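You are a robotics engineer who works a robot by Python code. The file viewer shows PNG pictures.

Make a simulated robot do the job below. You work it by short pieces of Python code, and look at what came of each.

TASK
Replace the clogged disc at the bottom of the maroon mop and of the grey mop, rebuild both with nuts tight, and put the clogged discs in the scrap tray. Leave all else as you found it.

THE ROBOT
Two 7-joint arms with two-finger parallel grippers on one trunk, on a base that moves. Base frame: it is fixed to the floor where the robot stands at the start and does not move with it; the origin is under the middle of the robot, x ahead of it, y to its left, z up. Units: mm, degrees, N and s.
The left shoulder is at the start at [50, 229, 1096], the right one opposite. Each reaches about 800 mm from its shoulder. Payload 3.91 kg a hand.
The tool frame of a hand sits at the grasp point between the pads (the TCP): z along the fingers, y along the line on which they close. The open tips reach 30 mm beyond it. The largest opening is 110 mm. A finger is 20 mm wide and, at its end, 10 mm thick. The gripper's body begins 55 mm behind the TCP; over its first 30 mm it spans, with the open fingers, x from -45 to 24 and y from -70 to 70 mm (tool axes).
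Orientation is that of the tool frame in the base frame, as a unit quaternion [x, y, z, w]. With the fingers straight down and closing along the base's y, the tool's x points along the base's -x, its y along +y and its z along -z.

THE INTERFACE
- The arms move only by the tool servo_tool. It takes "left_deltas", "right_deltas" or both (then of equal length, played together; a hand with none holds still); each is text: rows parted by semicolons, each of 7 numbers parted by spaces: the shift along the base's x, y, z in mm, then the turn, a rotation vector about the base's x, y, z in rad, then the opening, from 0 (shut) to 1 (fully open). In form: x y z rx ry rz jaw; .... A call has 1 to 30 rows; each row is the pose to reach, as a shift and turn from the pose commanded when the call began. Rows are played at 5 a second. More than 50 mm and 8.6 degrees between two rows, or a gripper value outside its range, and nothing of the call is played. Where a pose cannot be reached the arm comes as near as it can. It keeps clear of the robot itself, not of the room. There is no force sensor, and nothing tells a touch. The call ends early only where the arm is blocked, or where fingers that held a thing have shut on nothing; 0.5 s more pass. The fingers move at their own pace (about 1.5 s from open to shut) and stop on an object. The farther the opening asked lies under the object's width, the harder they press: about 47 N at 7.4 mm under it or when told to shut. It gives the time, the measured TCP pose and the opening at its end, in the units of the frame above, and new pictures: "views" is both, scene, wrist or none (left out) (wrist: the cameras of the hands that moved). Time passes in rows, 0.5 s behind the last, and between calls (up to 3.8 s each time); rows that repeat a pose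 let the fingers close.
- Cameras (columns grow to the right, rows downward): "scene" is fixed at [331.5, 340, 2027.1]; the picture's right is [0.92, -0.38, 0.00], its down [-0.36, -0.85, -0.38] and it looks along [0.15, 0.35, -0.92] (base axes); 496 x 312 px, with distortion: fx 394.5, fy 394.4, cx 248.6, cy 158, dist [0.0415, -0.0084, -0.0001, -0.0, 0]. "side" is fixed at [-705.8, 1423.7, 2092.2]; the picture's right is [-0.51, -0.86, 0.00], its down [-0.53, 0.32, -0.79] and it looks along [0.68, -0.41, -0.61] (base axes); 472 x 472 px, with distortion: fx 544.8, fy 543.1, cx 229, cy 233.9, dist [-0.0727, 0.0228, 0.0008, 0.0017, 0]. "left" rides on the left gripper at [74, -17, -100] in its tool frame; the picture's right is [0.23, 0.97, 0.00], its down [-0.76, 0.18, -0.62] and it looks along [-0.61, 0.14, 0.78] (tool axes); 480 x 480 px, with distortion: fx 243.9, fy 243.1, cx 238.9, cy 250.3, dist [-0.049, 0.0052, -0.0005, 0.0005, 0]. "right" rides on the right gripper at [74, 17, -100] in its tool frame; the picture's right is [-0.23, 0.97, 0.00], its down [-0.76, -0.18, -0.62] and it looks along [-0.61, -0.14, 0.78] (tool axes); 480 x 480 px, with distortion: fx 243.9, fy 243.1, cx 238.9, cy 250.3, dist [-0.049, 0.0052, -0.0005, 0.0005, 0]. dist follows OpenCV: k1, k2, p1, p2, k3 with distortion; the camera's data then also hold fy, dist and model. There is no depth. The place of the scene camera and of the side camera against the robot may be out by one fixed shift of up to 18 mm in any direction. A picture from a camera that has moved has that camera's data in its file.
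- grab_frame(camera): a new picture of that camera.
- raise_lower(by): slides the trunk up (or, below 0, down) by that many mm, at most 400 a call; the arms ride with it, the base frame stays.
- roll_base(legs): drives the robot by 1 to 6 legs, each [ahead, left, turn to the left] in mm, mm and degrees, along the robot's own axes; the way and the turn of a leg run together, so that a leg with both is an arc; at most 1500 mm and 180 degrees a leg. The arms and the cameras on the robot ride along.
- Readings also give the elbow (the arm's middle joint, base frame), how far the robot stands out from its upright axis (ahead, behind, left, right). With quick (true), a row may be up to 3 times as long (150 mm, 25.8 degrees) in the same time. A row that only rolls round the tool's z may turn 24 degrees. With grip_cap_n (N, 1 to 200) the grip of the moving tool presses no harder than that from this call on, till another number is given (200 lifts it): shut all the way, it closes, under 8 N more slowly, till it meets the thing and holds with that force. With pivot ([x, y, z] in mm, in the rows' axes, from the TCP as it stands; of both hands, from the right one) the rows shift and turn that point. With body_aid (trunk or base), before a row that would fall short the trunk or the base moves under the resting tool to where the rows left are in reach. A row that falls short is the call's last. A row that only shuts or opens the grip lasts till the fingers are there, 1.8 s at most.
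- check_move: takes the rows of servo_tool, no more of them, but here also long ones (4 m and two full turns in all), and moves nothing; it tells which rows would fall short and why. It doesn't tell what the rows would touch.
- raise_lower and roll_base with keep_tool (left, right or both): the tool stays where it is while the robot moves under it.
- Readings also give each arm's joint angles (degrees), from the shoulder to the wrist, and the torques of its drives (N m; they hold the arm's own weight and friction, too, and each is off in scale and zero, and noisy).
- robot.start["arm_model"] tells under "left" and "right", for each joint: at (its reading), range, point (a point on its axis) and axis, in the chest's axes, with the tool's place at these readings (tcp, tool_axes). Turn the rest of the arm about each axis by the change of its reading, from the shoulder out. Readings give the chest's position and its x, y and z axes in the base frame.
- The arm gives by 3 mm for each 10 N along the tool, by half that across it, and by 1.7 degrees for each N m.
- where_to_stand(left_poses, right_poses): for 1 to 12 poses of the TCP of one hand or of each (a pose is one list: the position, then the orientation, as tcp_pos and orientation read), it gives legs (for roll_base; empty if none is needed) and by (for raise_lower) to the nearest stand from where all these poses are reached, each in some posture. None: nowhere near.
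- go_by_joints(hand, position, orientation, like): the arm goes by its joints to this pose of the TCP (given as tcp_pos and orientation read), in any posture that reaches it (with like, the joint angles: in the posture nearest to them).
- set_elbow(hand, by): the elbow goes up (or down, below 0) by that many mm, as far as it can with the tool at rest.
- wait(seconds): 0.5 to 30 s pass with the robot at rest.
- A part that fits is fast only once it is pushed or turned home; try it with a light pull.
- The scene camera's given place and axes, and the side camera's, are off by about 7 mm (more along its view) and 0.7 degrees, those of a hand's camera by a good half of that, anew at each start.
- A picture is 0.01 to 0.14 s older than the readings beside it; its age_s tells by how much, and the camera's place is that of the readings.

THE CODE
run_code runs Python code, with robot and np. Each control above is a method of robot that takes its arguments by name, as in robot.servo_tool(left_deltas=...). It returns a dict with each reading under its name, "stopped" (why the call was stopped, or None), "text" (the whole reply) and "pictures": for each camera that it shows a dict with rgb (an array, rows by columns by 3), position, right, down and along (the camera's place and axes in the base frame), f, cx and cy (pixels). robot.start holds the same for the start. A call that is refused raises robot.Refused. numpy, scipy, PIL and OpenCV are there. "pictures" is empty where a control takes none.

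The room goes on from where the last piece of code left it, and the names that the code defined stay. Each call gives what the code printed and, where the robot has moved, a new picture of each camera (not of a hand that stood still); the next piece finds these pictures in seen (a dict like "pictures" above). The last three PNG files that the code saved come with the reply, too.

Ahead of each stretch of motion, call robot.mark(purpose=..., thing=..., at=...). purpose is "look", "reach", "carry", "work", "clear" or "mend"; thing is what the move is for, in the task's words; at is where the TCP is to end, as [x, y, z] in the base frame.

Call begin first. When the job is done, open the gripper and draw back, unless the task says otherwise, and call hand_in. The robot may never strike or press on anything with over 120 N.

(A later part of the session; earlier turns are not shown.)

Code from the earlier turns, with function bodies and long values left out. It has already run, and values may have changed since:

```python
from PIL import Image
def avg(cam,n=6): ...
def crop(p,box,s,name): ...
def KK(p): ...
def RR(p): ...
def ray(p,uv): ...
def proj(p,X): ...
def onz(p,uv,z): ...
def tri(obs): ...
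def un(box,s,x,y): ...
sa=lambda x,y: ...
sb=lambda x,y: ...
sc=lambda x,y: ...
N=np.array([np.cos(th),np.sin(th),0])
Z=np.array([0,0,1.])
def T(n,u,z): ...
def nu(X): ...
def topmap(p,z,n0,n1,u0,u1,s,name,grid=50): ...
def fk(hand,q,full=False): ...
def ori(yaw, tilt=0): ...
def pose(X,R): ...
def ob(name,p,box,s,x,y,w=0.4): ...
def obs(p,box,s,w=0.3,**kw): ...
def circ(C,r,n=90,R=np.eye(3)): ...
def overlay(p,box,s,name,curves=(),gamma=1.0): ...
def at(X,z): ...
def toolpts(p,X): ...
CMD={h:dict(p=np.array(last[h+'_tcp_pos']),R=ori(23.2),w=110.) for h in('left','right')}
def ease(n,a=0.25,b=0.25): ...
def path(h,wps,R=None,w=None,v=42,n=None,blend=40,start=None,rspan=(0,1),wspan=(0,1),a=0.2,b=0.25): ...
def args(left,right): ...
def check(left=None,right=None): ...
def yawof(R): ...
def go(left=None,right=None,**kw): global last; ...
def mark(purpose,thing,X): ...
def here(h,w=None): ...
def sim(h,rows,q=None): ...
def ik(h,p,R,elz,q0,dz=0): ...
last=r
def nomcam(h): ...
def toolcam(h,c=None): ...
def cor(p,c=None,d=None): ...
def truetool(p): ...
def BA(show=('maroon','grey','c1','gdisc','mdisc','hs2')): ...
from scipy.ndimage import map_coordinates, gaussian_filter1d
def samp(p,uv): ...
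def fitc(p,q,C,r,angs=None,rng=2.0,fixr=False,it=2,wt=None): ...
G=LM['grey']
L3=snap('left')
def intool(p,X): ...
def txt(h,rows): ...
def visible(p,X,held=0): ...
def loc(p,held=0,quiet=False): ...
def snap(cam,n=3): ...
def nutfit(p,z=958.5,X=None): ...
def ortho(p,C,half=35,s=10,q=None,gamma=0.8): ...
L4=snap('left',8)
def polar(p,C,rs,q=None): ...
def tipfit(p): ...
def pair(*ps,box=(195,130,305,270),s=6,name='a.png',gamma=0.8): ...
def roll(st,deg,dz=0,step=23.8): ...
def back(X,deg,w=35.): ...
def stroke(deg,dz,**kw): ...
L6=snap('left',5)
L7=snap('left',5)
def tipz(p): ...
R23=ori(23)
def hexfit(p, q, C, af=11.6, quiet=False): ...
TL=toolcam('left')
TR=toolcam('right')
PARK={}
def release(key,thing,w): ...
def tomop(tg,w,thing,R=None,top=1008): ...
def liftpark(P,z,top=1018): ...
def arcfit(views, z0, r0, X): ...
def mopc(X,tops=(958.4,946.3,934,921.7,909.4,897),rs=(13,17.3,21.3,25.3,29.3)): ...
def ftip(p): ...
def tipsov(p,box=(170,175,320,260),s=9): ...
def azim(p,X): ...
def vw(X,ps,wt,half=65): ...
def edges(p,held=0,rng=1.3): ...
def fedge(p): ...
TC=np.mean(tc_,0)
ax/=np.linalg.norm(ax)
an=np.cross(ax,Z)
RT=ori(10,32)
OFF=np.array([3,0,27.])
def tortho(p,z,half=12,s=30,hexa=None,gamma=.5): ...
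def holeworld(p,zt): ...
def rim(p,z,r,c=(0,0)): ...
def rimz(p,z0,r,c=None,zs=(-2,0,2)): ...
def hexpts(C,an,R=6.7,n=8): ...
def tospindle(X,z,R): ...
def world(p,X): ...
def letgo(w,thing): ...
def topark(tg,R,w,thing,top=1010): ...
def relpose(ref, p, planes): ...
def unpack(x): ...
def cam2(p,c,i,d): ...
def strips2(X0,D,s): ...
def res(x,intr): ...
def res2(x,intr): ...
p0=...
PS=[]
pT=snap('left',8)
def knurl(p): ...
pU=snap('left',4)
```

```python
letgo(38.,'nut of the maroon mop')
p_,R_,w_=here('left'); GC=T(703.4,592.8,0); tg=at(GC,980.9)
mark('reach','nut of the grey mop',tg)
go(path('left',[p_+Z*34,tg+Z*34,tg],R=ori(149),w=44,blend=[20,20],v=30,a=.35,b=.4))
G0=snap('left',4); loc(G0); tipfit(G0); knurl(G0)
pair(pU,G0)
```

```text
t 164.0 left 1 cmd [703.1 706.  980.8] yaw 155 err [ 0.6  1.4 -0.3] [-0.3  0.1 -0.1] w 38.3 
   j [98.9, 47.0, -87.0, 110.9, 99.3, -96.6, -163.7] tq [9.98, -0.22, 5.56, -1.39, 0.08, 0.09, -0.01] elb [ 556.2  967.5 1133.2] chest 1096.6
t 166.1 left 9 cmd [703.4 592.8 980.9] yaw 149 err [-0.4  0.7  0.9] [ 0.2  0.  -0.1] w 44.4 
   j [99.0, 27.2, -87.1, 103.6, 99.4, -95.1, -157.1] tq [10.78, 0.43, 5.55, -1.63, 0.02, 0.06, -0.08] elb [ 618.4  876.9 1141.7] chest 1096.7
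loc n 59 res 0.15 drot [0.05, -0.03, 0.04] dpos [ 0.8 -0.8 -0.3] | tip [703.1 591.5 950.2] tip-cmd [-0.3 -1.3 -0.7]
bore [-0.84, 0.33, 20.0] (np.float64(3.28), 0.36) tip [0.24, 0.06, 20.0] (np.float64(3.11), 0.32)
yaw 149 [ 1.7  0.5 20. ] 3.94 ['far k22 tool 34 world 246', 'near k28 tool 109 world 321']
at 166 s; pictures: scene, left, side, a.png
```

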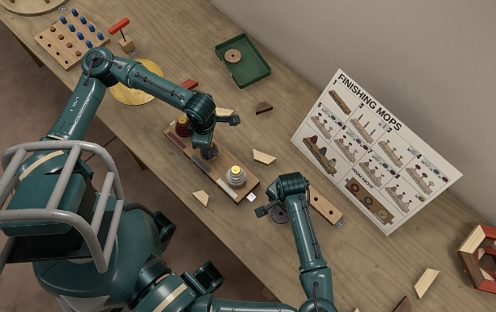

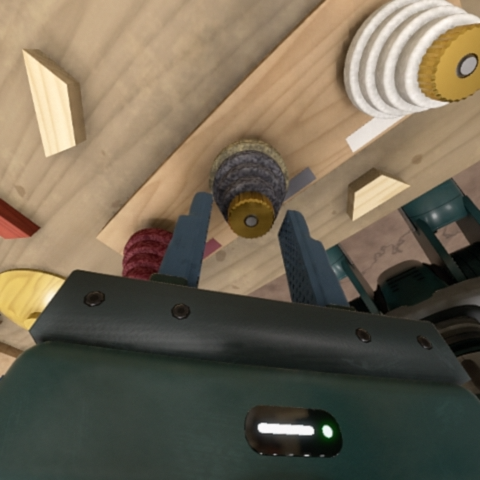

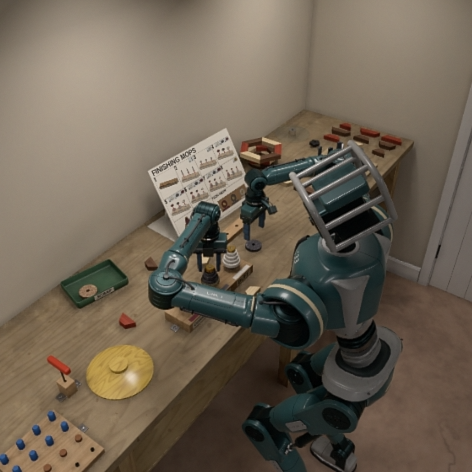

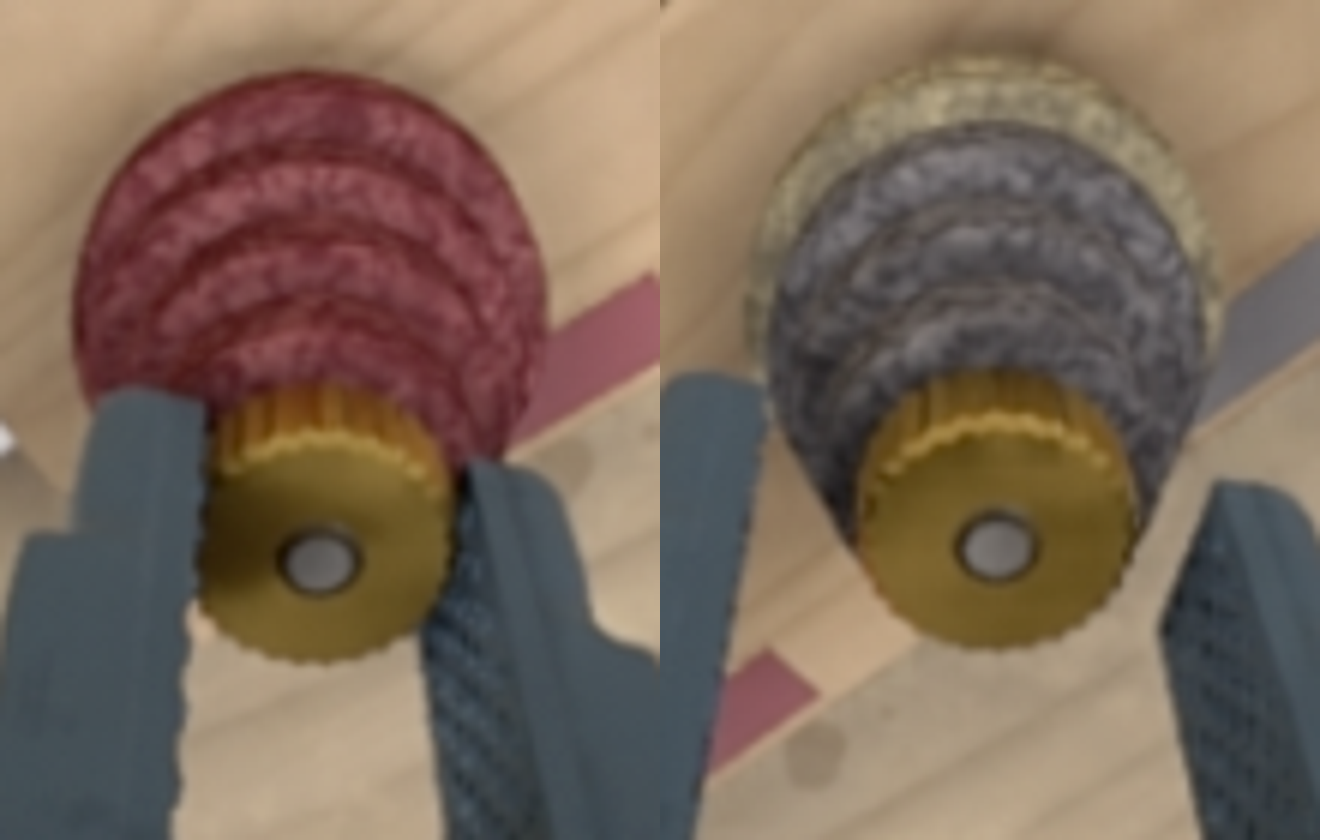

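```python
GC=T(703.2,590.6,0); R_=CMD['left']['R']; tg=at(GC,980.9); st=(tg,R_,0.)
mark('work','nut of the grey mop',at(GC,987.5))
go([(tg,R_,35.),st]+roll(st,320,1.0))
p1=snap('left',3); loc(p1,13); tipfit(p1); GS=[p1]
for zc in (981.7,982.3,982.9):
    back(at(GC,zc),-320); p0=snap('left',2); tipfit(p0)
    stroke(320,1.0); p1=snap('left',3); loc(p1,13); tipfit(p1); GS.append(p1)
back(at(GC,983.5),-320); p0=snap('left',2); tipfit(p0)
stroke(260,4.0); p1=snap('left',4); loc(p1,13); tipfit(p1); GS.append(p1)
pair(*GS,box=(220,190,278,250),s=5)
```

```text
t 170.1 left 17 cmd [703.2 590.6 981.9] yaw 109 err [-0.7 -0.8 -0.2] [-0.2 -0.1 -0. ] w 24.9 
   j [121.2, 23.3, -113.3, 103.4, 116.3, -75.0, 156.4] tq [9.93, 0.95, 5.04, -3.85, 0.07, -0.14, 0.01] elb [ 591.7  858.9 1241.9] chest 1096.2
loc n 67 res 0.08 drot [-0.01, -0.02, 0.03] dpos [ 0.5 -0.9 -2.5] | tip [702.9 589.2 949.8] tip-cmd [-0.3 -1.4 -2.1]
bore [1.16, -0.38, 20.0] (np.float64(4.14), 0.0) tip [1.23, -0.41, 20.0] (np.float64(2.98), 0.0)
t 174.2 left 17 cmd [703.2 590.6 981.7] yaw 149 err [-1.  -1.2 -0.1] [ 0.1  0.1 -0.2] w 34.9 
   j [98.7, 26.8, -86.7, 103.3, 99.3, -95.3, -157.1] tq [10.6, 0.88, 5.68, -1.1, 0.03, 0.08, -0.03] elb [ 616.3  873.2 1140.2] chest 1097.0
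bore [0.75, -0.26, 20.0] (np.float64(4.16), 0.05) tip [0.83, -0.28, 20.0] (np.float64(2.99), 0.05)
t 178.1 left 16 cmd [703.2 590.6 982.7] yaw 109 err [ 0.2  1.1 -0.7] [-0.1  0.2  0.1] w 24.9 
   j [120.9, 23.5, -113.0, 103.1, 116.4, -75.4, 156.2] tq [10.63, 2.25, 4.65, -4.07, -0.2, -0.12, 0.0] elb [ 590.7  862.3 1239.4] chest 1096.3
loc n 66 res 0.10 drot [-0.02, -0.02, 0.02] dpos [ 0.7 -1.3 -2.5] | tip [703.  589.2 950.4] tip-cmd [-0.2 -1.4 -2.3]
bore [1.08, -0.39, 20.0] (np.float64(4.16), 0.04) tip [1.35, -0.46, 20.0] (np.float64(2.97), 0.04)
t 182.1 left 17 cmd [703.2 590.6 982.3] yaw 149 err [ 0.3  0.7 -0.5] [-0.   0.2 -0.2] w 34.7 
   j [99.4, 26.8, -87.3, 103.0, 99.9, -94.9, -157.5] tq [10.11, 1.34, 5.86, -1.25, -0.01, 0.13, 0.01] elb [ 617.1  875.6 1140.1] chest 1096.6
bore [0.84, 0.26, 20.0] (np.float64(4.15), 0.05) tip [1.18, 0.15, 20.0] (np.float64(2.96), 0.05)
t 185.9 left 16 cmd [703.2 590.6 983.3] yaw 109 err [-0.   0.5  1. ] [-0.2  0.   0.2] w 24.8 
   j [120.6, 23.9, -112.4, 103.4, 115.8, -75.8, 156.7] tq [9.64, 1.61, 3.33, -2.87, -0.08, -0.42, -0.04] elb [ 589.2  862.9 1236.4] chest 1096.4
loc n 66 res 0.08 drot [-0.03, -0.02, -0.13] dpos [ 0.6 -0.5 -1.7] | tip [702.6 589.3 951.7] tip-cmd [-0.6 -1.3 -1.6]
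bore [0.72, -0.36, 20.0] (np.float64(4.12), 0.1) tip [1.59, -0.6, 20.0] (np.float64(2.92), 0.07)
t 189.8 left 17 cmd [703.2 590.6 982.9] yaw 149 err [0.5 0.2 0.4] [ 0.3  0.  -0.3] w 34.8 
   j [98.5, 26.8, -86.1, 103.2, 99.2, -96.0, -157.3] tq [10.18, 0.6, 5.72, -1.54, 0.05, -0.01, -0.01] elb [ 615.5  875.5 1140.6] chest 1096.2
bore [0.78, 0.57, 20.0] (np.float64(4.28), 0.14) tip [1.67, 0.39, 20.0] (np.float64(2.9), 0.06)
t 193.9 left 16 cmd [703.2 590.6 983.9] yaw 109 err [-0.4  0.8  0.9] [-0.  -0.2  0.1] w 25.3 
   j [120.2, 23.8, -111.8, 103.4, 115.2, -76.2, 157.3] tq [10.3, 1.42, 4.71, -2.89, 0.11, -0.02, 0.04] elb [ 588.6  862.3 1238.1] chest 1097.1
loc n 70 res 0.10 drot [-0.02, -0.02, -0.1] dpos [ 0.6 -0.  -1.7] | tip [702.5 589.2 951.7] tip-cmd [-0.7 -1.4 -2.2]
bore [0.47, -0.13, 20.0] (np.float64(4.06), 0.05) tip [1.38, -0.34, 20.0] (np.float64(2.66), 0.1)
t 197.9 left 17 cmd [703.2 590.6 983.5] yaw 149 err [0.2 1.1 0.9] [ 0.1 -0.1 -0.2] w 35.2 
   j [98.6, 26.9, -86.2, 103.2, 99.2, -95.8, -157.4] tq [10.24, 0.35, 5.97, -1.91, -0.01, 0.01, -0.09] elb [ 617.8  875.4 1139.1] chest 1096.7
bore [0.18, 0.88, 20.0] (np.float64(4.17), 0.05) tip [0.98, 0.83, 20.0] (np.float64(2.57), 0.18)
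t 201.2 left 13 cmd [703.2 590.6 987.5] yaw 49 err [1.1 0.8 0.3] [0.2 0.  0.2] w 25.6 
   j [115.0, 25.3, -105.0, 102.8, 111.3, -81.9, 99.0] tq [10.84, 0.88, 5.62, -2.95, 0.07, 0.11, 0.0] elb [ 596.7  870.8 1215. ] chest 1096.9
loc n 148 res 0.10 drot [0.1, 0.0, -0.07] dpos [-0.5 -1.6  0.8] | tip [702.9 589.3 957.5] tip-cmd [-0.3 -1.3 -0. ]
bore [0.01, 0.0, 20.0] (np.float64(4.01), 0.05) tip [0.04, -0.11, 20.0] (np.float64(2.63), 0.18)
at 201 s; pictures: scene, left, side, a.png
```

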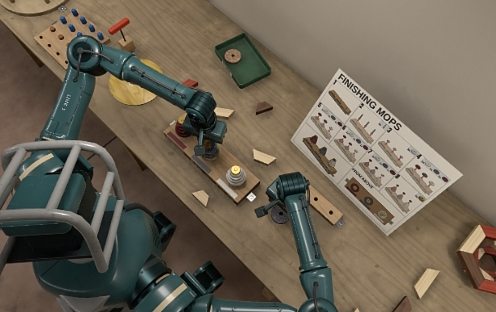

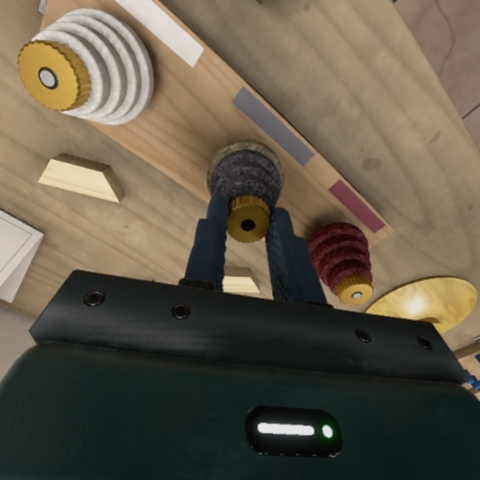

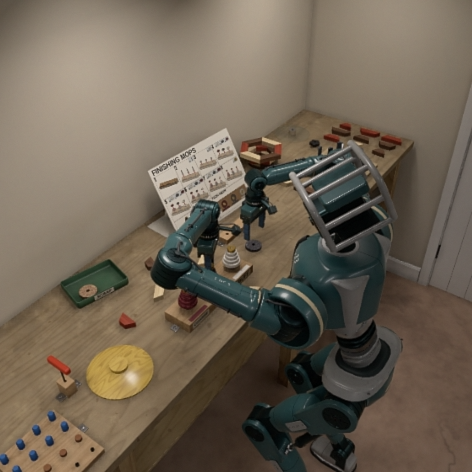

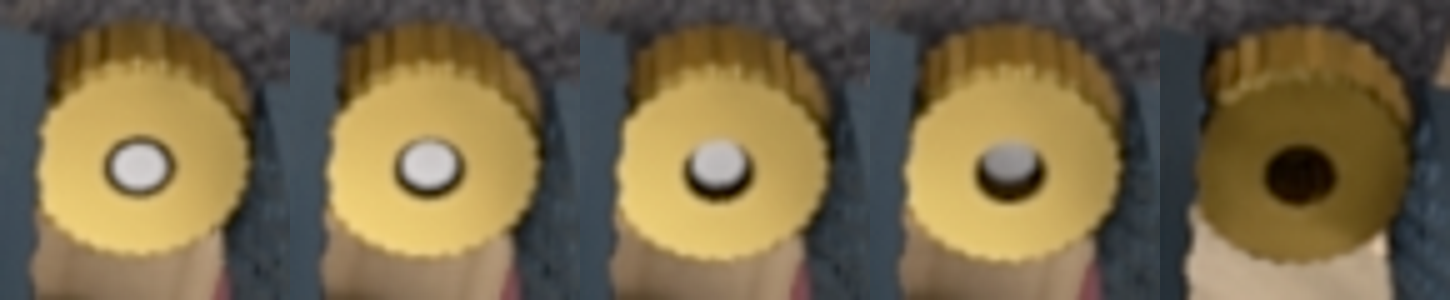

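```python
Gfree=p1
p_,R_,w_=here('left'); pn=T(600,702,869.9); R40=ori(40)
mark('carry','nut of the grey mop',pn)
go(path('left',[p_+Z*28,at(pn,1000),pn],R=R40,blend=[14,55],v=34,rspan=(.1,.9),a=.4,b=.4))
p2=snap('left',2); tipfit(p2)
letgo(40.,'nut of the grey mop')
NUTG=dict(p=pn,R=R40,pic=snap('left',4)); tipfit(NUTG['pic'])
XG=T(703.7,590.6,0)
tomop(at(XG,945.6),68,'good discs of the grey mop',top=1012)
E3=snap('left',5); loc(E3); print(intool(E3,at(G,921)))
overlay(E3,(180,140,320,300),7,'a.png',[circ(at(G,959),3,20),circ(at(G,945),17.5),circ(at(G,919.5),25.4)],0.6)
Image.fromarray(NUTG['pic']['rgb']).save('b.png')
```

```text
t 204.5 left 15 cmd [600.  702.  869.9] yaw 40 err [-0.7 -0.6  0.5] [-0.1  0.2 -0.1] w 25.6 
   j [107.3, 50.4, -117.0, 134.3, 88.7, -72.7, 98.0] tq [7.34, 0.18, 4.1, -1.33, -0.05, 0.01, -0.07] elb [ 538.1  981.1 1148.4] chest 1096.2
bore [0.02, -0.05, 20.0] (np.float64(3.98), 0.05) tip [0.13, -0.18, 20.0] (np.float64(2.65), 0.13)
t 205.1 left 1 cmd [600.  702.  869.9] yaw 40 err [-0.4 -0.3  0.5] [-0.1  0.2 -0.1] w 40.4 
   j [107.3, 50.5, -117.0, 134.3, 88.7, -72.7, 98.0] tq [7.3, -0.61, 4.82, -0.5, 0.09, 0.06, -0.05] elb [ 535.6  983.2 1150.6] chest 1096.1
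bore [0.31, -0.09, 20.0] (np.float64(3.95), 0.05) tip [0.35, 0.03, 20.0] (np.float64(2.52), 0.1)
t 207.9 left 12 cmd [703.7 590.6 945.6] yaw 23 err [-0.3  0.2  0.2] [-0.   0.4 -0. ] w 69.1 
   j [109.6, 25.5, -106.3, 104.4, 105.8, -78.7, 74.6] tq [11.17, 1.14, 5.35, -1.91, 0.06, 0.03, -0.01] elb [ 605.   870.4 1191.1] chest 1098.0
loc n 173 res 0.17 drot [-0.03, 0.03, -0.18] dpos [-0.8  0.3  0.1] | tip [702.3 589.9 915.2] tip-cmd [-1.4 -0.7 -0.4]
[-0.9 -0.4 24.2]
at 208 s; pictures: scene, left, side, a.png, b.png
```

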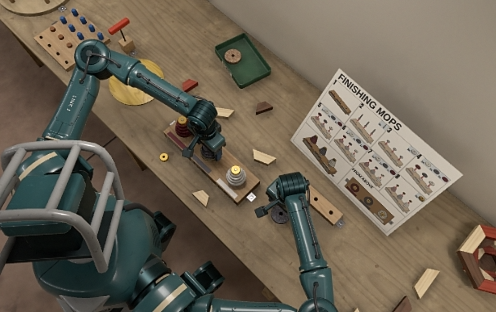

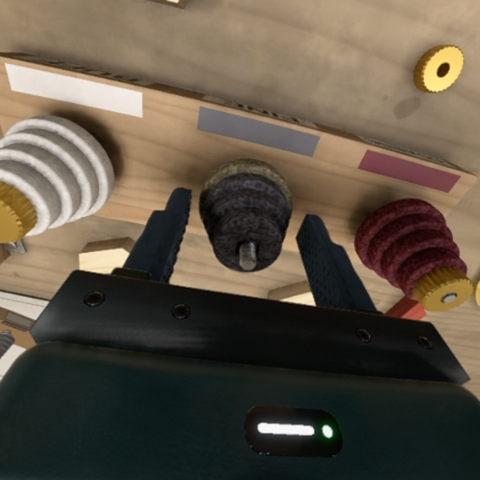

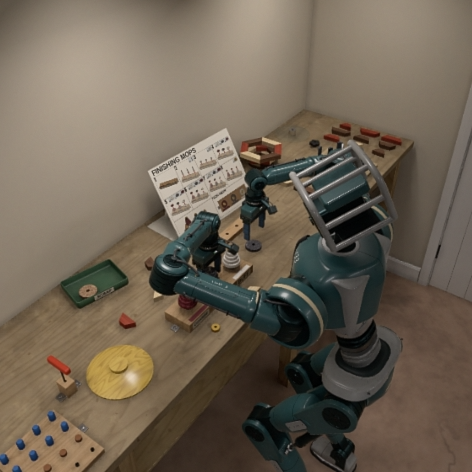

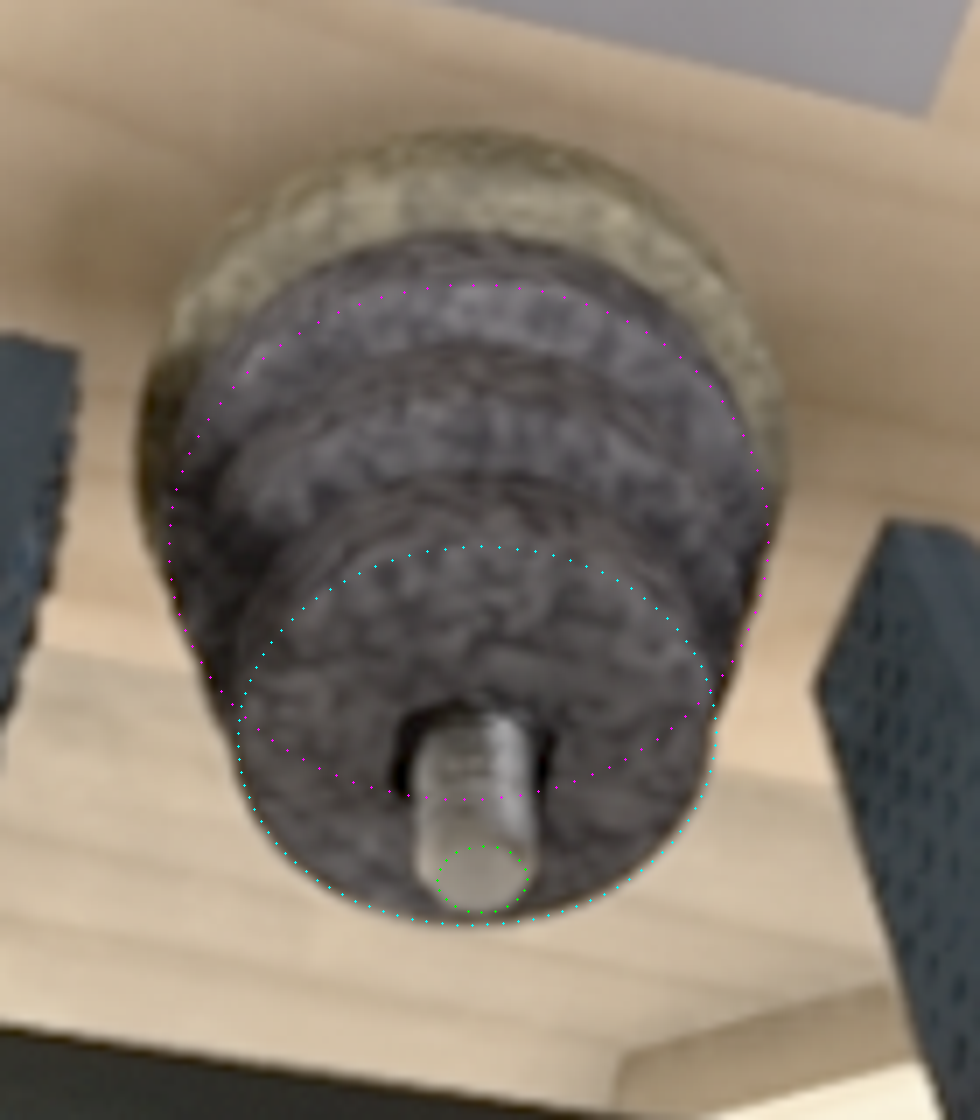

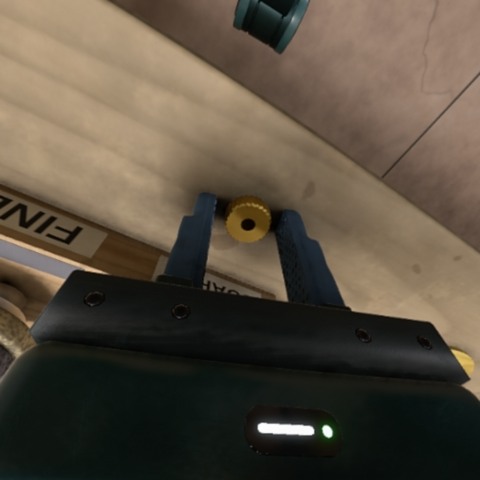

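```python
tg=T(704.4,590.3,945.4); ps=T(600,622,873.6)
mark('carry','good discs of the grey mop',ps)
go([(tg,R23,61.),(tg,R23,0.)],grip_cap_n=25)
assert 48<last['left_width']<52
E3g=snap('left',4); loc(E3g,26); print(intool(E3g,at(G,921)))
go(path('left',[at(tg,1024),at(ps,1008),ps],blend=[14,55],v=27,a=.5,b=.4))
E3p=snap('left',3); print(hexfit(E3p,TL,[0,0,-1.3]))
pair(E3g,E3p,box=(185,150,315,290),gamma=.6)
```

```text
t 209.3 left 2 cmd [704.4 590.3 945.4] yaw 23 err [-0.3  0.4 -0.7] [-0.2  0.4 -0. ] w 50.5 
   j [109.5, 25.4, -106.2, 104.1, 105.8, -78.8, 74.4] tq [10.51, 1.24, 5.35, -2.06, 0.04, 0.02, -0.02] elb [ 610.5  872.4 1187.7] chest 1097.9
loc n 172 res 0.18 drot [-0.02, 0.02, -0.06] dpos [-0.  -0.4 -0.1] | tip [703.4 589.9 915.3] tip-cmd [-1.  -0.4 -0.1]
[ 0.2 -0.3 24.3]
t 213.7 left 21 cmd [600.  622.  873.6] yaw 23 err [-0.5  0.2 -0.2] [-0.1  0.2 -0. ] w 50.2 
   j [106.2, 32.6, -113.4, 129.2, 92.0, -70.2, 93.2] tq [8.2, 0.46, 4.72, -1.39, 0.0, 0.1, -0.1] elb [ 597.9  903.9 1164.7] chest 1097.0
(array([ 0.6,  0.3, -1.3]), np.float64(55.1), np.float64(1.0))
at 214 s; pictures: scene, left, side, a.png
```

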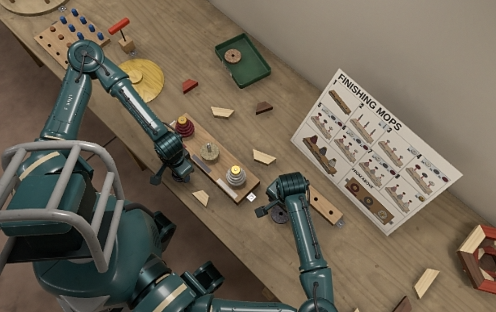

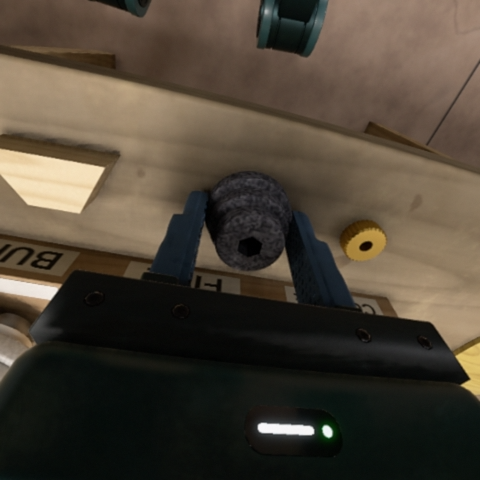

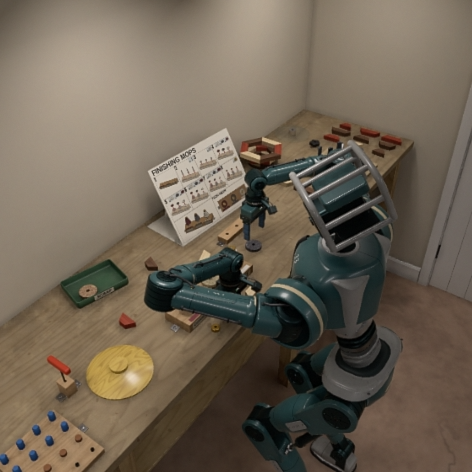

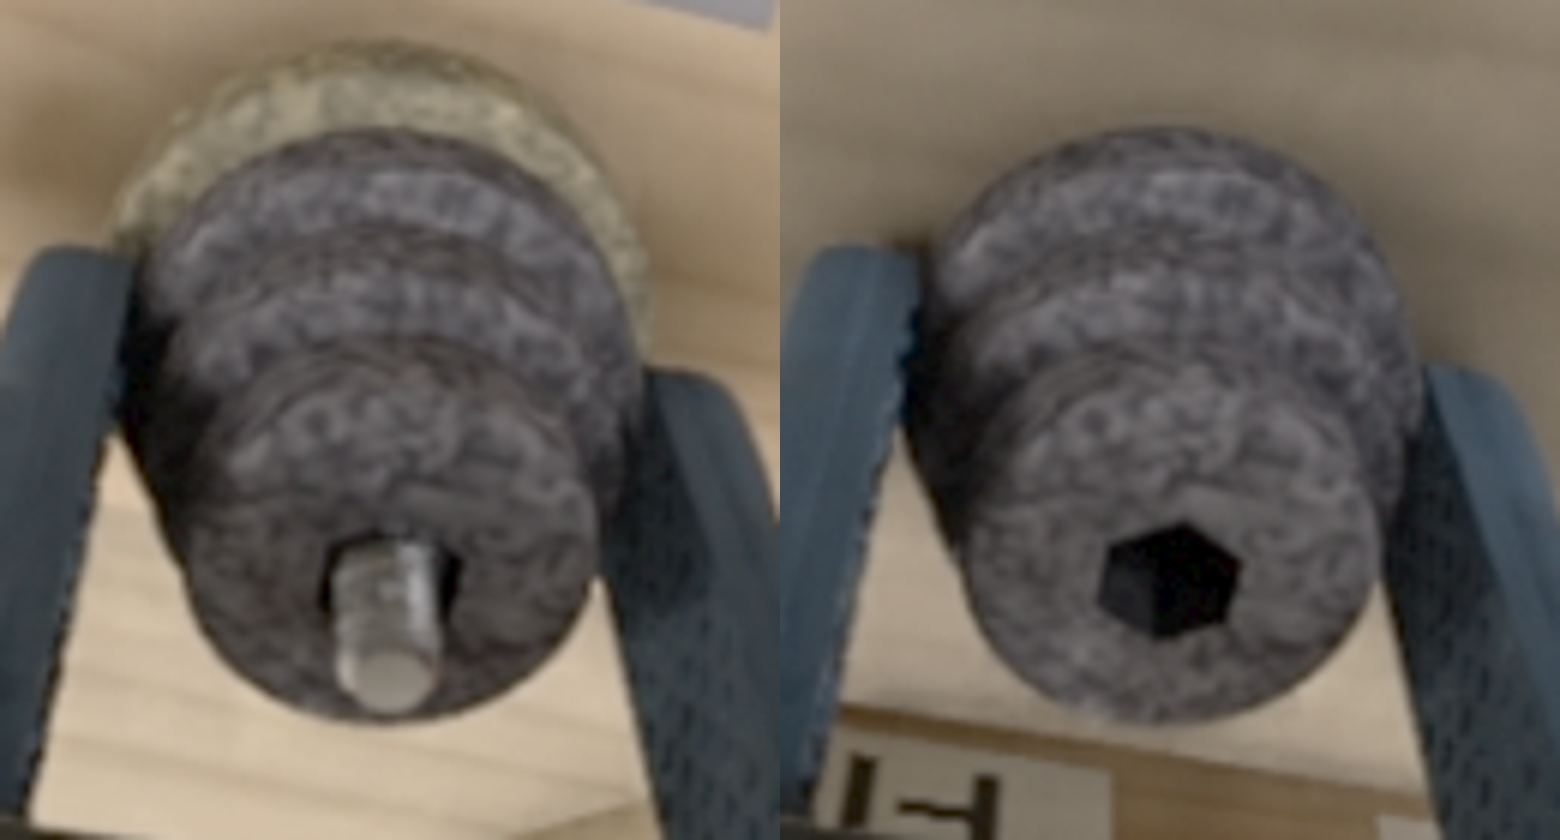

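```python
ps=T(600,622,873.0); mark('clear','good discs of the grey mop',ps)
go([(ps,R23,0.),(ps,R23,66.)])
p=snap('left'); PARK['g']=dict(p=ps,R=R23,pic=p); print('hex after release',hexfit(p,TL,[0,0,-1.3]))
tg=T(694.4,591.1,928.1)
rows=path('left',[at(ps,990),at(tg,1008),tg],R=RT,w=75,blend=[50,25],v=36,rspan=(.2,.75),wspan=(.2,.6),a=.25,b=.4)
check(rows)
mark('reach','clogged disc of the grey mop',tg)
go(rows)
E4=snap('left',5); loc(E4); print(intool(E4,at(G,902)))
overlay(E4,(170,140,330,300),7,'a.png',[circ(at(G,907),29.5),circ(at(G,897),29.5)],0.6);
```

```text
t 214.4 left 2 cmd [600. 622. 873.] yaw 23 err [-1.6 -1.2  0.2] [-0.2  0.4 -0. ] w 66.2 
   j [106.1, 32.5, -113.5, 129.1, 91.8, -70.1, 93.2] tq [8.78, 0.32, 4.78, -0.69, 0.06, 0.03, -0.04] elb [ 596.   910.7 1163.9] chest 1097.0
hex after release (array([-0. ,  0.2, -1.3]), np.float64(55.1), np.float64(1.0))
every row is in reach
t 217.3 left 12 cmd [694.4 591.1 928.1] yaw 10 err [-0.4  0.1  1.2] [ 0.2  0.  -0.2] w 74.0 
   j [111.4, 30.7, -112.8, 129.4, 63.3, -68.0, 93.0] tq [8.68, 0.74, 4.99, -1.67, -0.31, 0.07, -0.03] elb [ 595.7  898.1 1191.1] chest 1096.7
loc n 88 res 0.27 drot [0.02, 0.03, 1.1] dpos [-1.3 -0.7 -0.8] | tip [708.3 588.4 901.2] tip-cmd [-1.6  0.9 -1.4]
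[ 3.9  0.1 26.6]
at 217 s; pictures: scene, left, side, a.png
```

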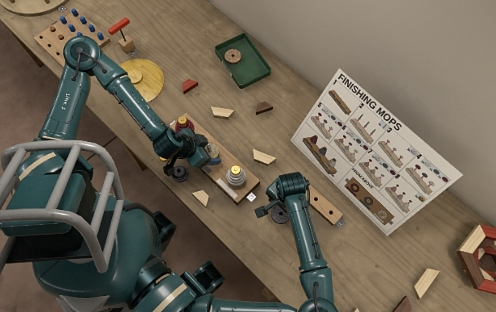

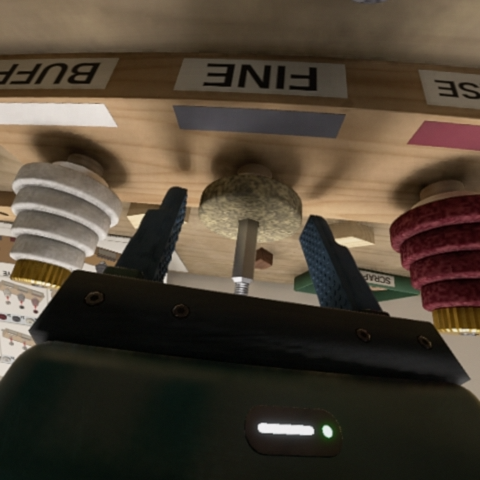

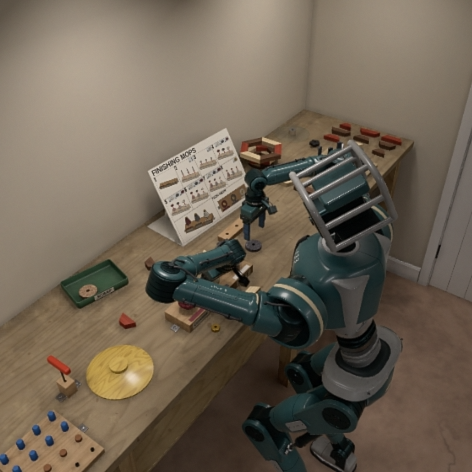

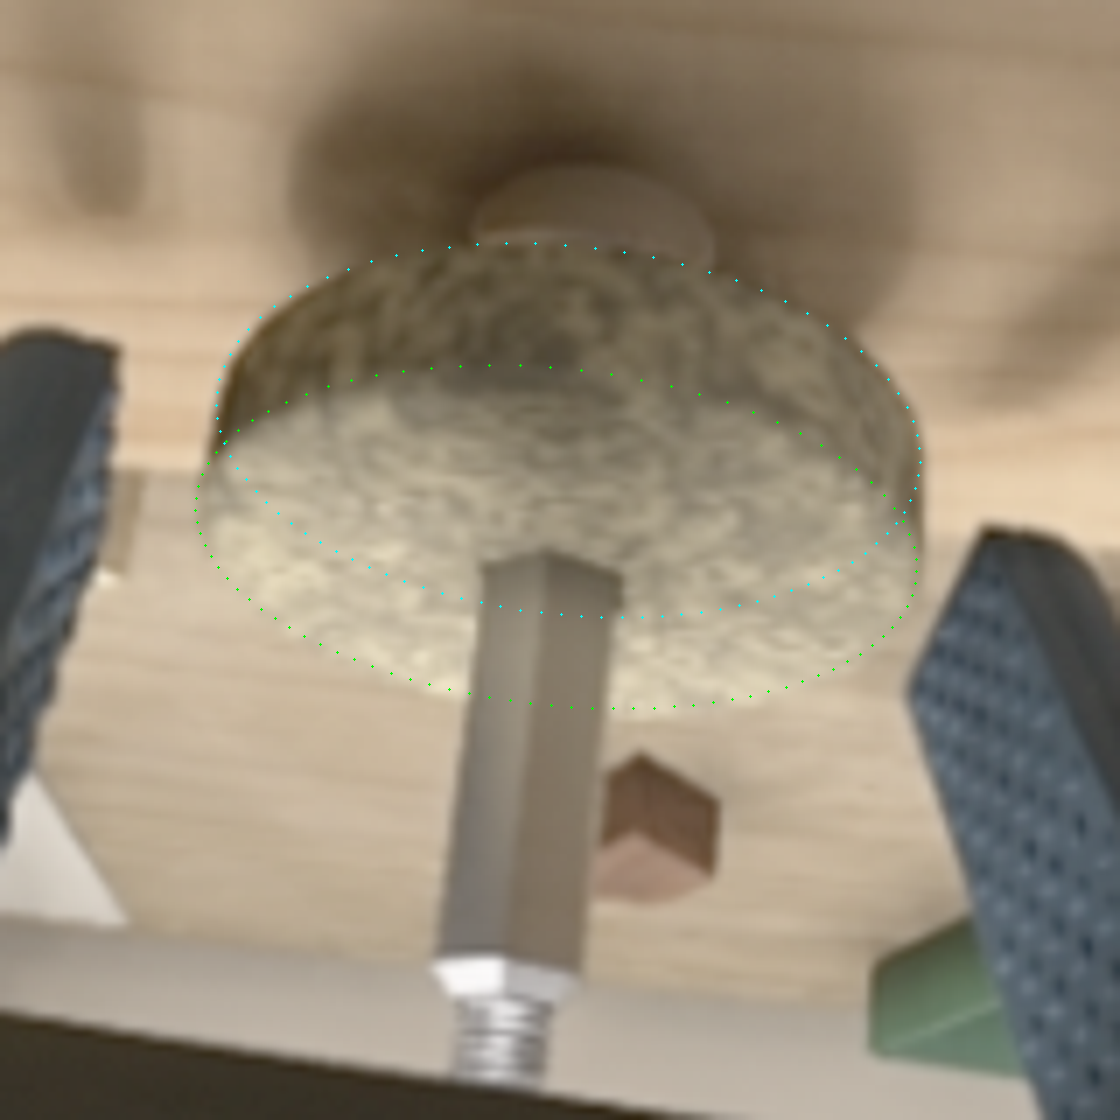

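```python
R8=snap('right',3); hc,an_,sc_=hexfit(R8,TR,[0,0,84]); print(hc,an_,sc_)
p_,R_,w_=here('left'); tg=p_+RT.apply([0.3,0.3,0])
end=at(TC-ax*38-an*16,851.0)-RT.apply(OFF)
mark('carry','clogged disc of the grey mop',end)
go([(tg,RT,67.),(tg,RT,0.)])
assert 56<last['left_width']<61
rows=path('left',[tg+Z*88,end+Z*75,end],blend=[16,50],v=34,a=.45,b=.3)
pr=at(CMD['right']['p']+R23.apply([hc[0],hc[1],0]),875.3); print(nu(pr))
rr=path('right',[pr],w=76,n=len(rows))
go(rows,rr)
R9=snap('right',4); print(hexfit(R9,TR,[0,0,23.8])); rimz(R9,23.8,29.35)
```

```text
[-1.4  2.  84. ] 55.7 0.99
t 218.6 left 2 cmd [694.2 591.4 927.9] yaw 10 err [ 0.2 -0.4 -1.3] [ 0.2  0.  -0.2] w 58.7 
   j [111.2, 30.7, -112.9, 129.4, 63.0, -67.9, 93.1] tq [8.96, 0.63, 4.76, -1.58, -0.28, 0.02, -0.06] elb [ 594.9  898.9 1189.2] chest 1096.7
[727.9 307.5 875.3]
t 223.7 left 24 cmd [1004.2  752.4  875.5] yaw 10 err [ 2.6 -0.4 -0.2] [ 0.2  0.  -0.2] w 58.7 
   j [90.0, 24.0, -105.1, 46.4, 94.7, -47.6, 10.8] tq [14.36, 0.69, 4.42, -1.81, -0.04, 0.53, -0.03] elb [ 624.   863.5 1087.8] chest 1095.8
t 223.7 right 24 cmd [727.9 307.5 875.3] yaw 23 err [ 0.3 -1.2 -0.6] [ 0.  0. -0.] w 77.1 
   j [95.9, 50.4, -103.1, 107.4, 91.1, -80.6, 56.7] tq [10.14, -1.34, 5.22, -0.13, -0.01, 0.1, -0.06] elb [ 550.4   68.2 1112.6] chest 1095.8
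(array([ 1.2, -0.5, 23.8]), np.float64(55.0), np.float64(1.0))
top z 23.4 rim (1.2,-0.8) hex (1.4,-0.5) [28.98, 29.43, 29.9] [0.11, 0.11, 0.11]
at 224 s; pictures: scene, right, left, side
```

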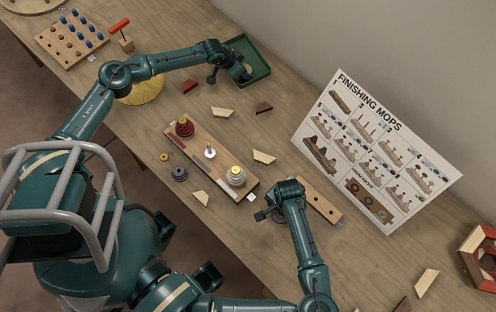

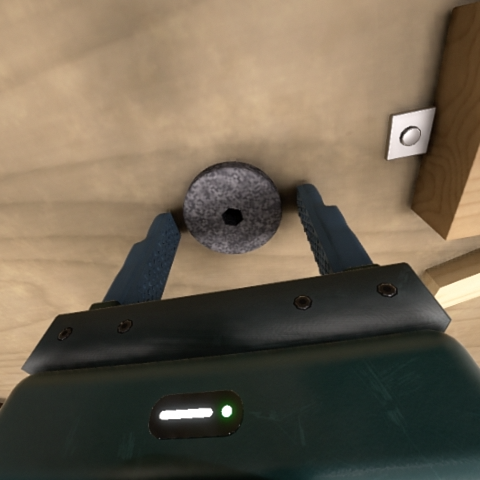

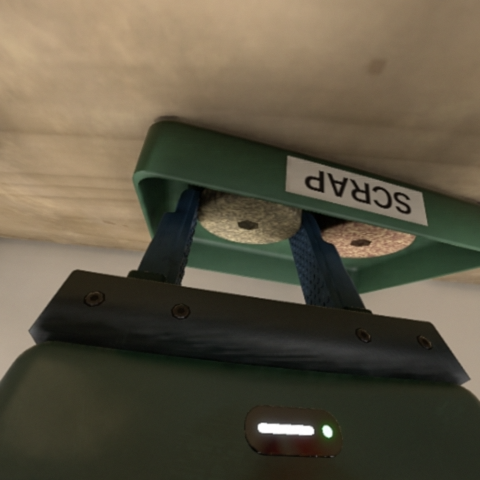

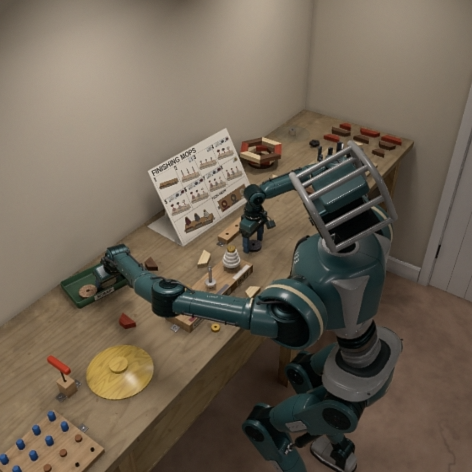

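```python
pl,Rl,wl=here('left'); pr=CMD['right']['p']+R23.apply([1.0,-0.55,0])
mark('clear','clogged disc of the grey mop',pl)
go([(pl,Rl,64.),(pl,Rl,66.)],[(pr,R23,67.),(pr,R23,0.)],grip_cap_n=25)
R9g=snap('right',3); print(hexfit(R9g,TR,[0,0,23.6]),rim(R9g,25.1,29.4))
RI=ori(20.5); hov=T(703.2,590.0,1004)
rr=path('right',[at(pr,1030),at(hov,1030),hov],R=RI,blend=[55,22],v=40,a=.25,b=.35,rspan=(.15,.9))
l=path('left',[pl+Z*85,T(770,845,1020)],R=R23,w=68,blend=45,v=38,rspan=(.25,1),wspan=(.3,1),a=.3,b=.3)
print(len(l),len(rr))
mark('carry','new grey disc',at(hov,932))
go(l,rr)
R10=snap('right',4); loc(R10,30); c=rim(R10,25.1,29.4); print(c,nu(world(R10,c[0])))
```

```text
t 225.0 left 2 cmd [1004.2  752.4  875.5] yaw 10 err [ 0.3 -0.3 -0.8] [ 0.2  0.  -0.2] w 67.5 
   j [90.0, 24.3, -105.2, 46.8, 94.6, -47.5, 11.0] tq [14.51, 0.93, 4.47, -2.1, 0.01, 0.54, -0.04] elb [ 622.4  865.5 1087.7] chest 1095.8
t 225.0 right 2 cmd [726.9 306.9 875.3] yaw 23 err [-1.3  0.3  0.1] [ 0.  0. -0.] w 58.6 
   j [95.9, 50.6, -103.1, 107.8, 91.0, -80.6, 56.9] tq [10.52, -1.02, 5.5, 0.04, 0.0, 0.03, -0.02] elb [ 546.8   70.5 1114.8] chest 1095.8
(array([-0.2,  0. , 23.6]), np.float64(54.5), np.float64(0.99)) (array([-0.5, -0.3, 25.1]), np.float64(29.45), 0.15)
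13 16
t 228.5 left 13 cmd [ 770.  845. 1020.] yaw 23 err [ 0.1  1.7 -0.3] [ 0.  0. -0.] w 67.5 
   j [118.8, 54.3, -110.2, 90.2, 106.5, -93.6, 33.3] tq [9.31, -3.01, 5.53, -2.5, 0.07, 0.01, -0.09] elb [ 511.3  994.7 1186.3] chest 1097.3
t 228.5 right 16 cmd [ 703.2  590.  1004. ] yaw 20 err [-0.3 -0.3  0.4] [-0.  -0.1  0. ] w 58.6 
   j [108.0, 3.5, -93.9, 84.0, 107.9, -89.1, 82.5] tq [11.68, 2.43, 5.34, -1.15, -0.01, 0.11, -0.11] elb [ 632.8  299.  1190.3] chest 1097.3
loc n 133 res 0.21 drot [-0.02, 0.04, 0.27] dpos [-2.3  0.4 -1.2] | tip [703.1 589.8 973.3] tip-cmd [-0.1 -0.2 -0.7]
(array([-0.5, -0.2, 25.1]), np.float64(29.31), 0.06) [703.6 589.5 978.2]
at 229 s; pictures: scene, right, left, side
```

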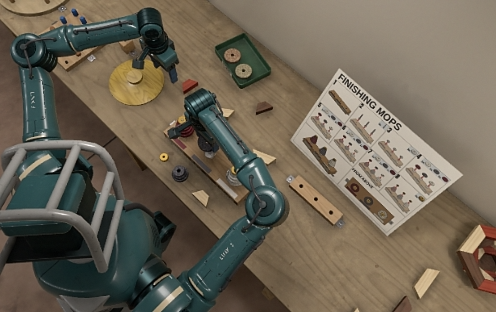

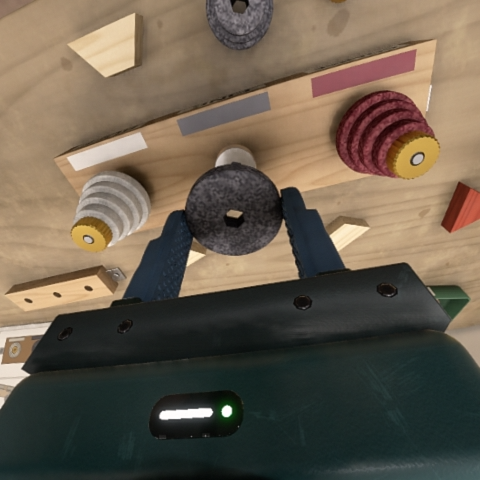

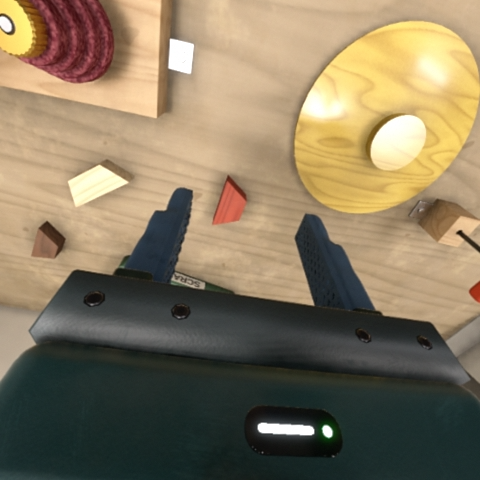

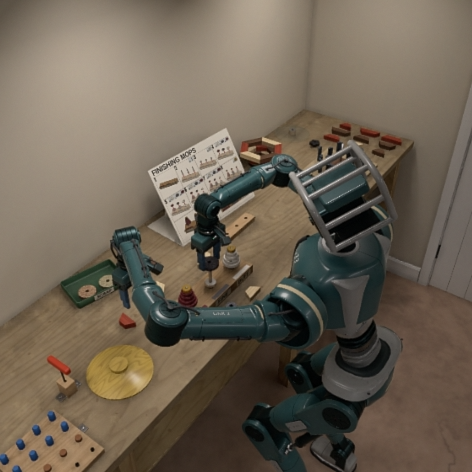

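```python
XR=T(702.9,589.9,0)
go(right=[(at(XR,z),RI,0.) for z in (1000,994,988,982,978,975,972)])
R11=snap('right',3); loc(R11,30); c6=rim(R11,25.1,29.4); print(c6)
if abs(tipz(R11)[2]-941.7)<1.8 and abs(c6[0][0]+.5)<0.6:
    go(right=path('right',[at(XR,931.2)],v=9))
    R11=snap('right',3); loc(R11,30); print(rim(R11,25.1,29.4))
overlay(R11,(175,150,295,290),7,'a.png',[circ(at(G,959),3,20),circ(at(G,907),29.5)],0.6);
```

```text
t 230.3 right 7 cmd [702.9 589.9 972. ] yaw 20 err [ 0.1  0.6 -1. ] [-0.  -0.1  0. ] w 58.6 
   j [104.9, 3.6, -95.9, 85.8, 105.1, -86.3, 83.6] tq [11.67, 1.06, 5.26, -0.8, -0.06, 0.09, 0.0] elb [ 637.1  298.4 1174.5] chest 1097.3
loc n 174 res 0.17 drot [0.05, 0.04, 0.06] dpos [-1.8 -0.6 -0.3] | tip [702.1 589.7 941.1] tip-cmd [-0.8 -0.2 -0.9]
(array([-0.6, -0.2, 25.1]), np.float64(29.3), 0.06)
t 231.8 right 6 cmd [702.9 589.9 931.2] yaw 20 err [-1.  -1.2  1.1] [ 0.1 -0.2  0. ] w 58.6 
   j [102.2, 3.5, -99.3, 87.0, 102.5, -82.2, 84.4] tq [9.53, 0.43, 3.85, -0.84, -0.09, 0.22, -0.01] elb [ 638.2  297.  1158.7] chest 1096.8
loc n 161 res 0.14 drot [-0.01, 0.03, -0.02] dpos [-0.5  0.8 -0.5] | tip [701.6 589.5 903.3] tip-cmd [-1.3 -0.4  2.1]
(array([-0.4, -0.2, 25.1]), np.float64(29.36), 0.07)
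at 232 s; pictures: scene, right, side, a.png
```

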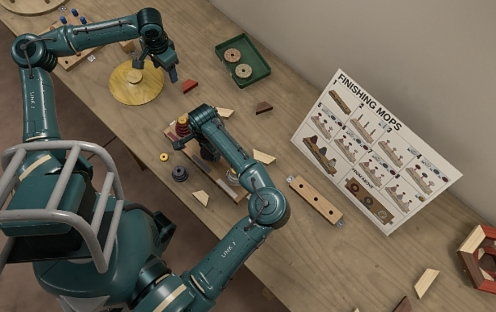

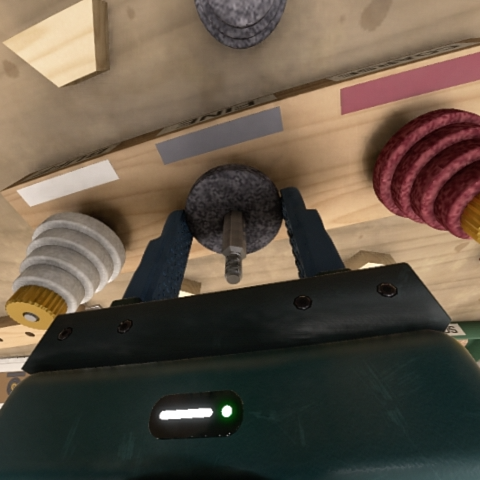

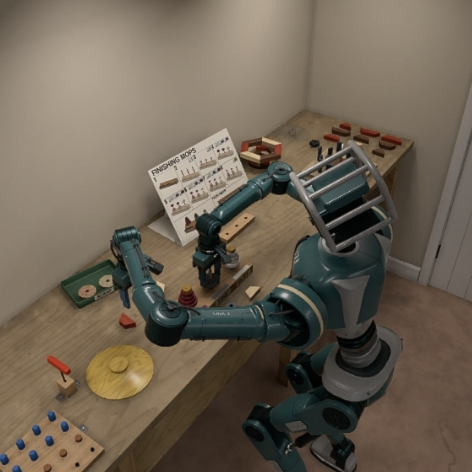

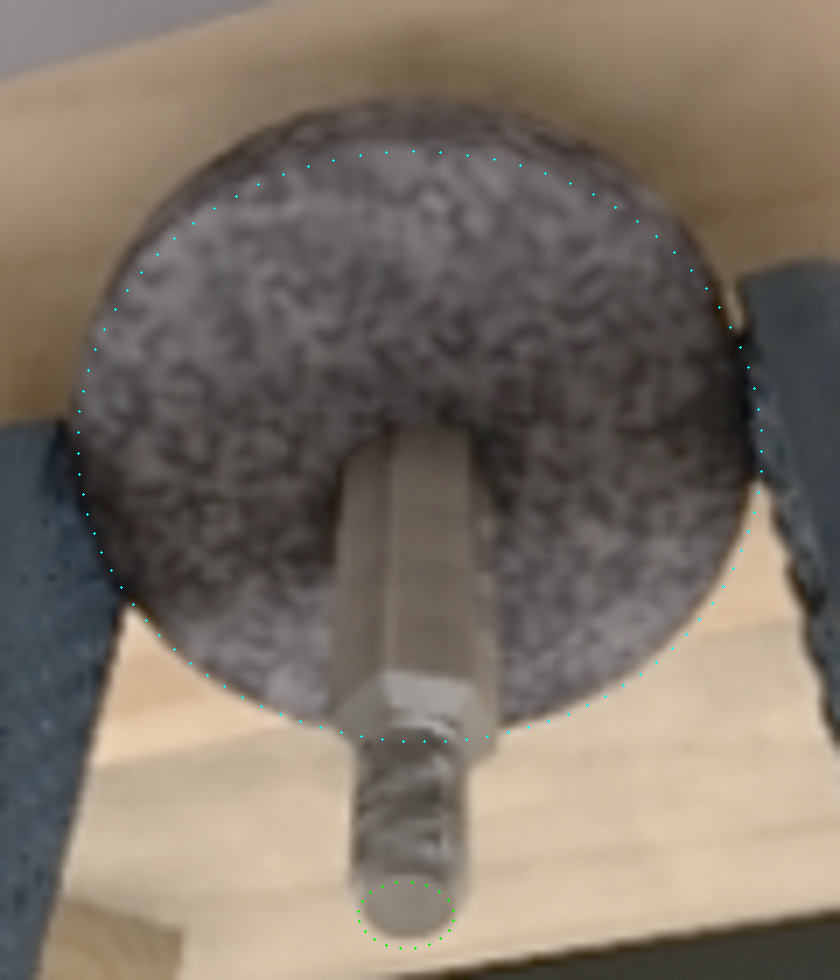

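```python
pr=CMD['right']['p']+Z*1.0; REST=T(680,200,1040)
mark('clear','new grey disc',REST)
go(right=[(pr,RI,0.),(pr,RI,74.)])
rr=path('right',[at(pr,1035),REST],R=R23,w=90,blend=45,v=42,a=.25,b=.3,rspan=(.2,.9),wspan=(.3,.9))
tg=PARK['g']['p']+Z*0.3-N*0.8
l=[here('left')]*5+path('left',[T(615,680,1020),at(tg,975),tg],w=68,blend=[70,40],v=40,a=.3,b=.4)
print(len(rr),len(l),[int(np.linalg.norm(a[0]-b[0])) for a,b in zip(l,rr+[rr[-1]]*20)])
mark('reach','good discs of the grey mop',tg)
go(l,rr)
P3=snap('left',3); hc,an_,sc_=hexfit(P3,TL,[0,0,-1.3]); print(hc,an_,sc_); rimz(P3,-1.3,17.45)
pair(PARK['g']['pic'],P3,box=(185,150,315,290),gamma=.6)
```

```text
t 232.5 right 2 cmd [702.9 589.9 932.2] yaw 20 err [-0.7 -1.5 -0.1] [ 0.1 -0.1  0. ] w 74.5 
   j [102.1, 3.6, -99.4, 87.0, 102.4, -82.1, 84.4] tq [12.17, 0.62, 5.5, -0.7, 0.04, 0.04, -0.01] elb [ 641.4  295.3 1159.5] chest 1095.8
16 21 [276, 272, 267, 268, 300, 337, 368, 393, 412, 426, 439, 451, 454, 448, 440, 440, 445, 451, 456, 459, 460]
t 237.0 left 21 cmd [599.2 622.  873.3] yaw 23 err [-0.5  0.5 -1.2] [-0.1  0.  -0. ] w 67.5 
   j [108.5, 31.7, -116.1, 129.4, 92.5, -67.6, 93.3] tq [8.51, 0.45, 4.55, -0.66, 0.01, 0.08, -0.02] elb [ 596.1  899.4 1175.7] chest 1096.2
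t 237.0 right 16 cmd [ 680.  200. 1040.] yaw 23 err [-0.9 -1.6 -1.4] [ 0.1  0.1 -0. ] w 90.4 
   j [113.1, 68.8, -92.3, 110.4, 105.0, -104.9, 43.7] tq [7.84, -4.45, 5.14, -0.67, 0.01, 0.05, -0.04] elb [ 454.4   14.1 1149. ] chest 1096.2
[-0.6 -0.2 -1.3] 54.8 1.0
top z -3.8 rim (0.9,-0.6) hex (1.3,-0.7) [17.53, 17.89, 18.24] [0.05, 0.05, 0.05]
at 237 s; pictures: scene, right, left, side, a.png
```

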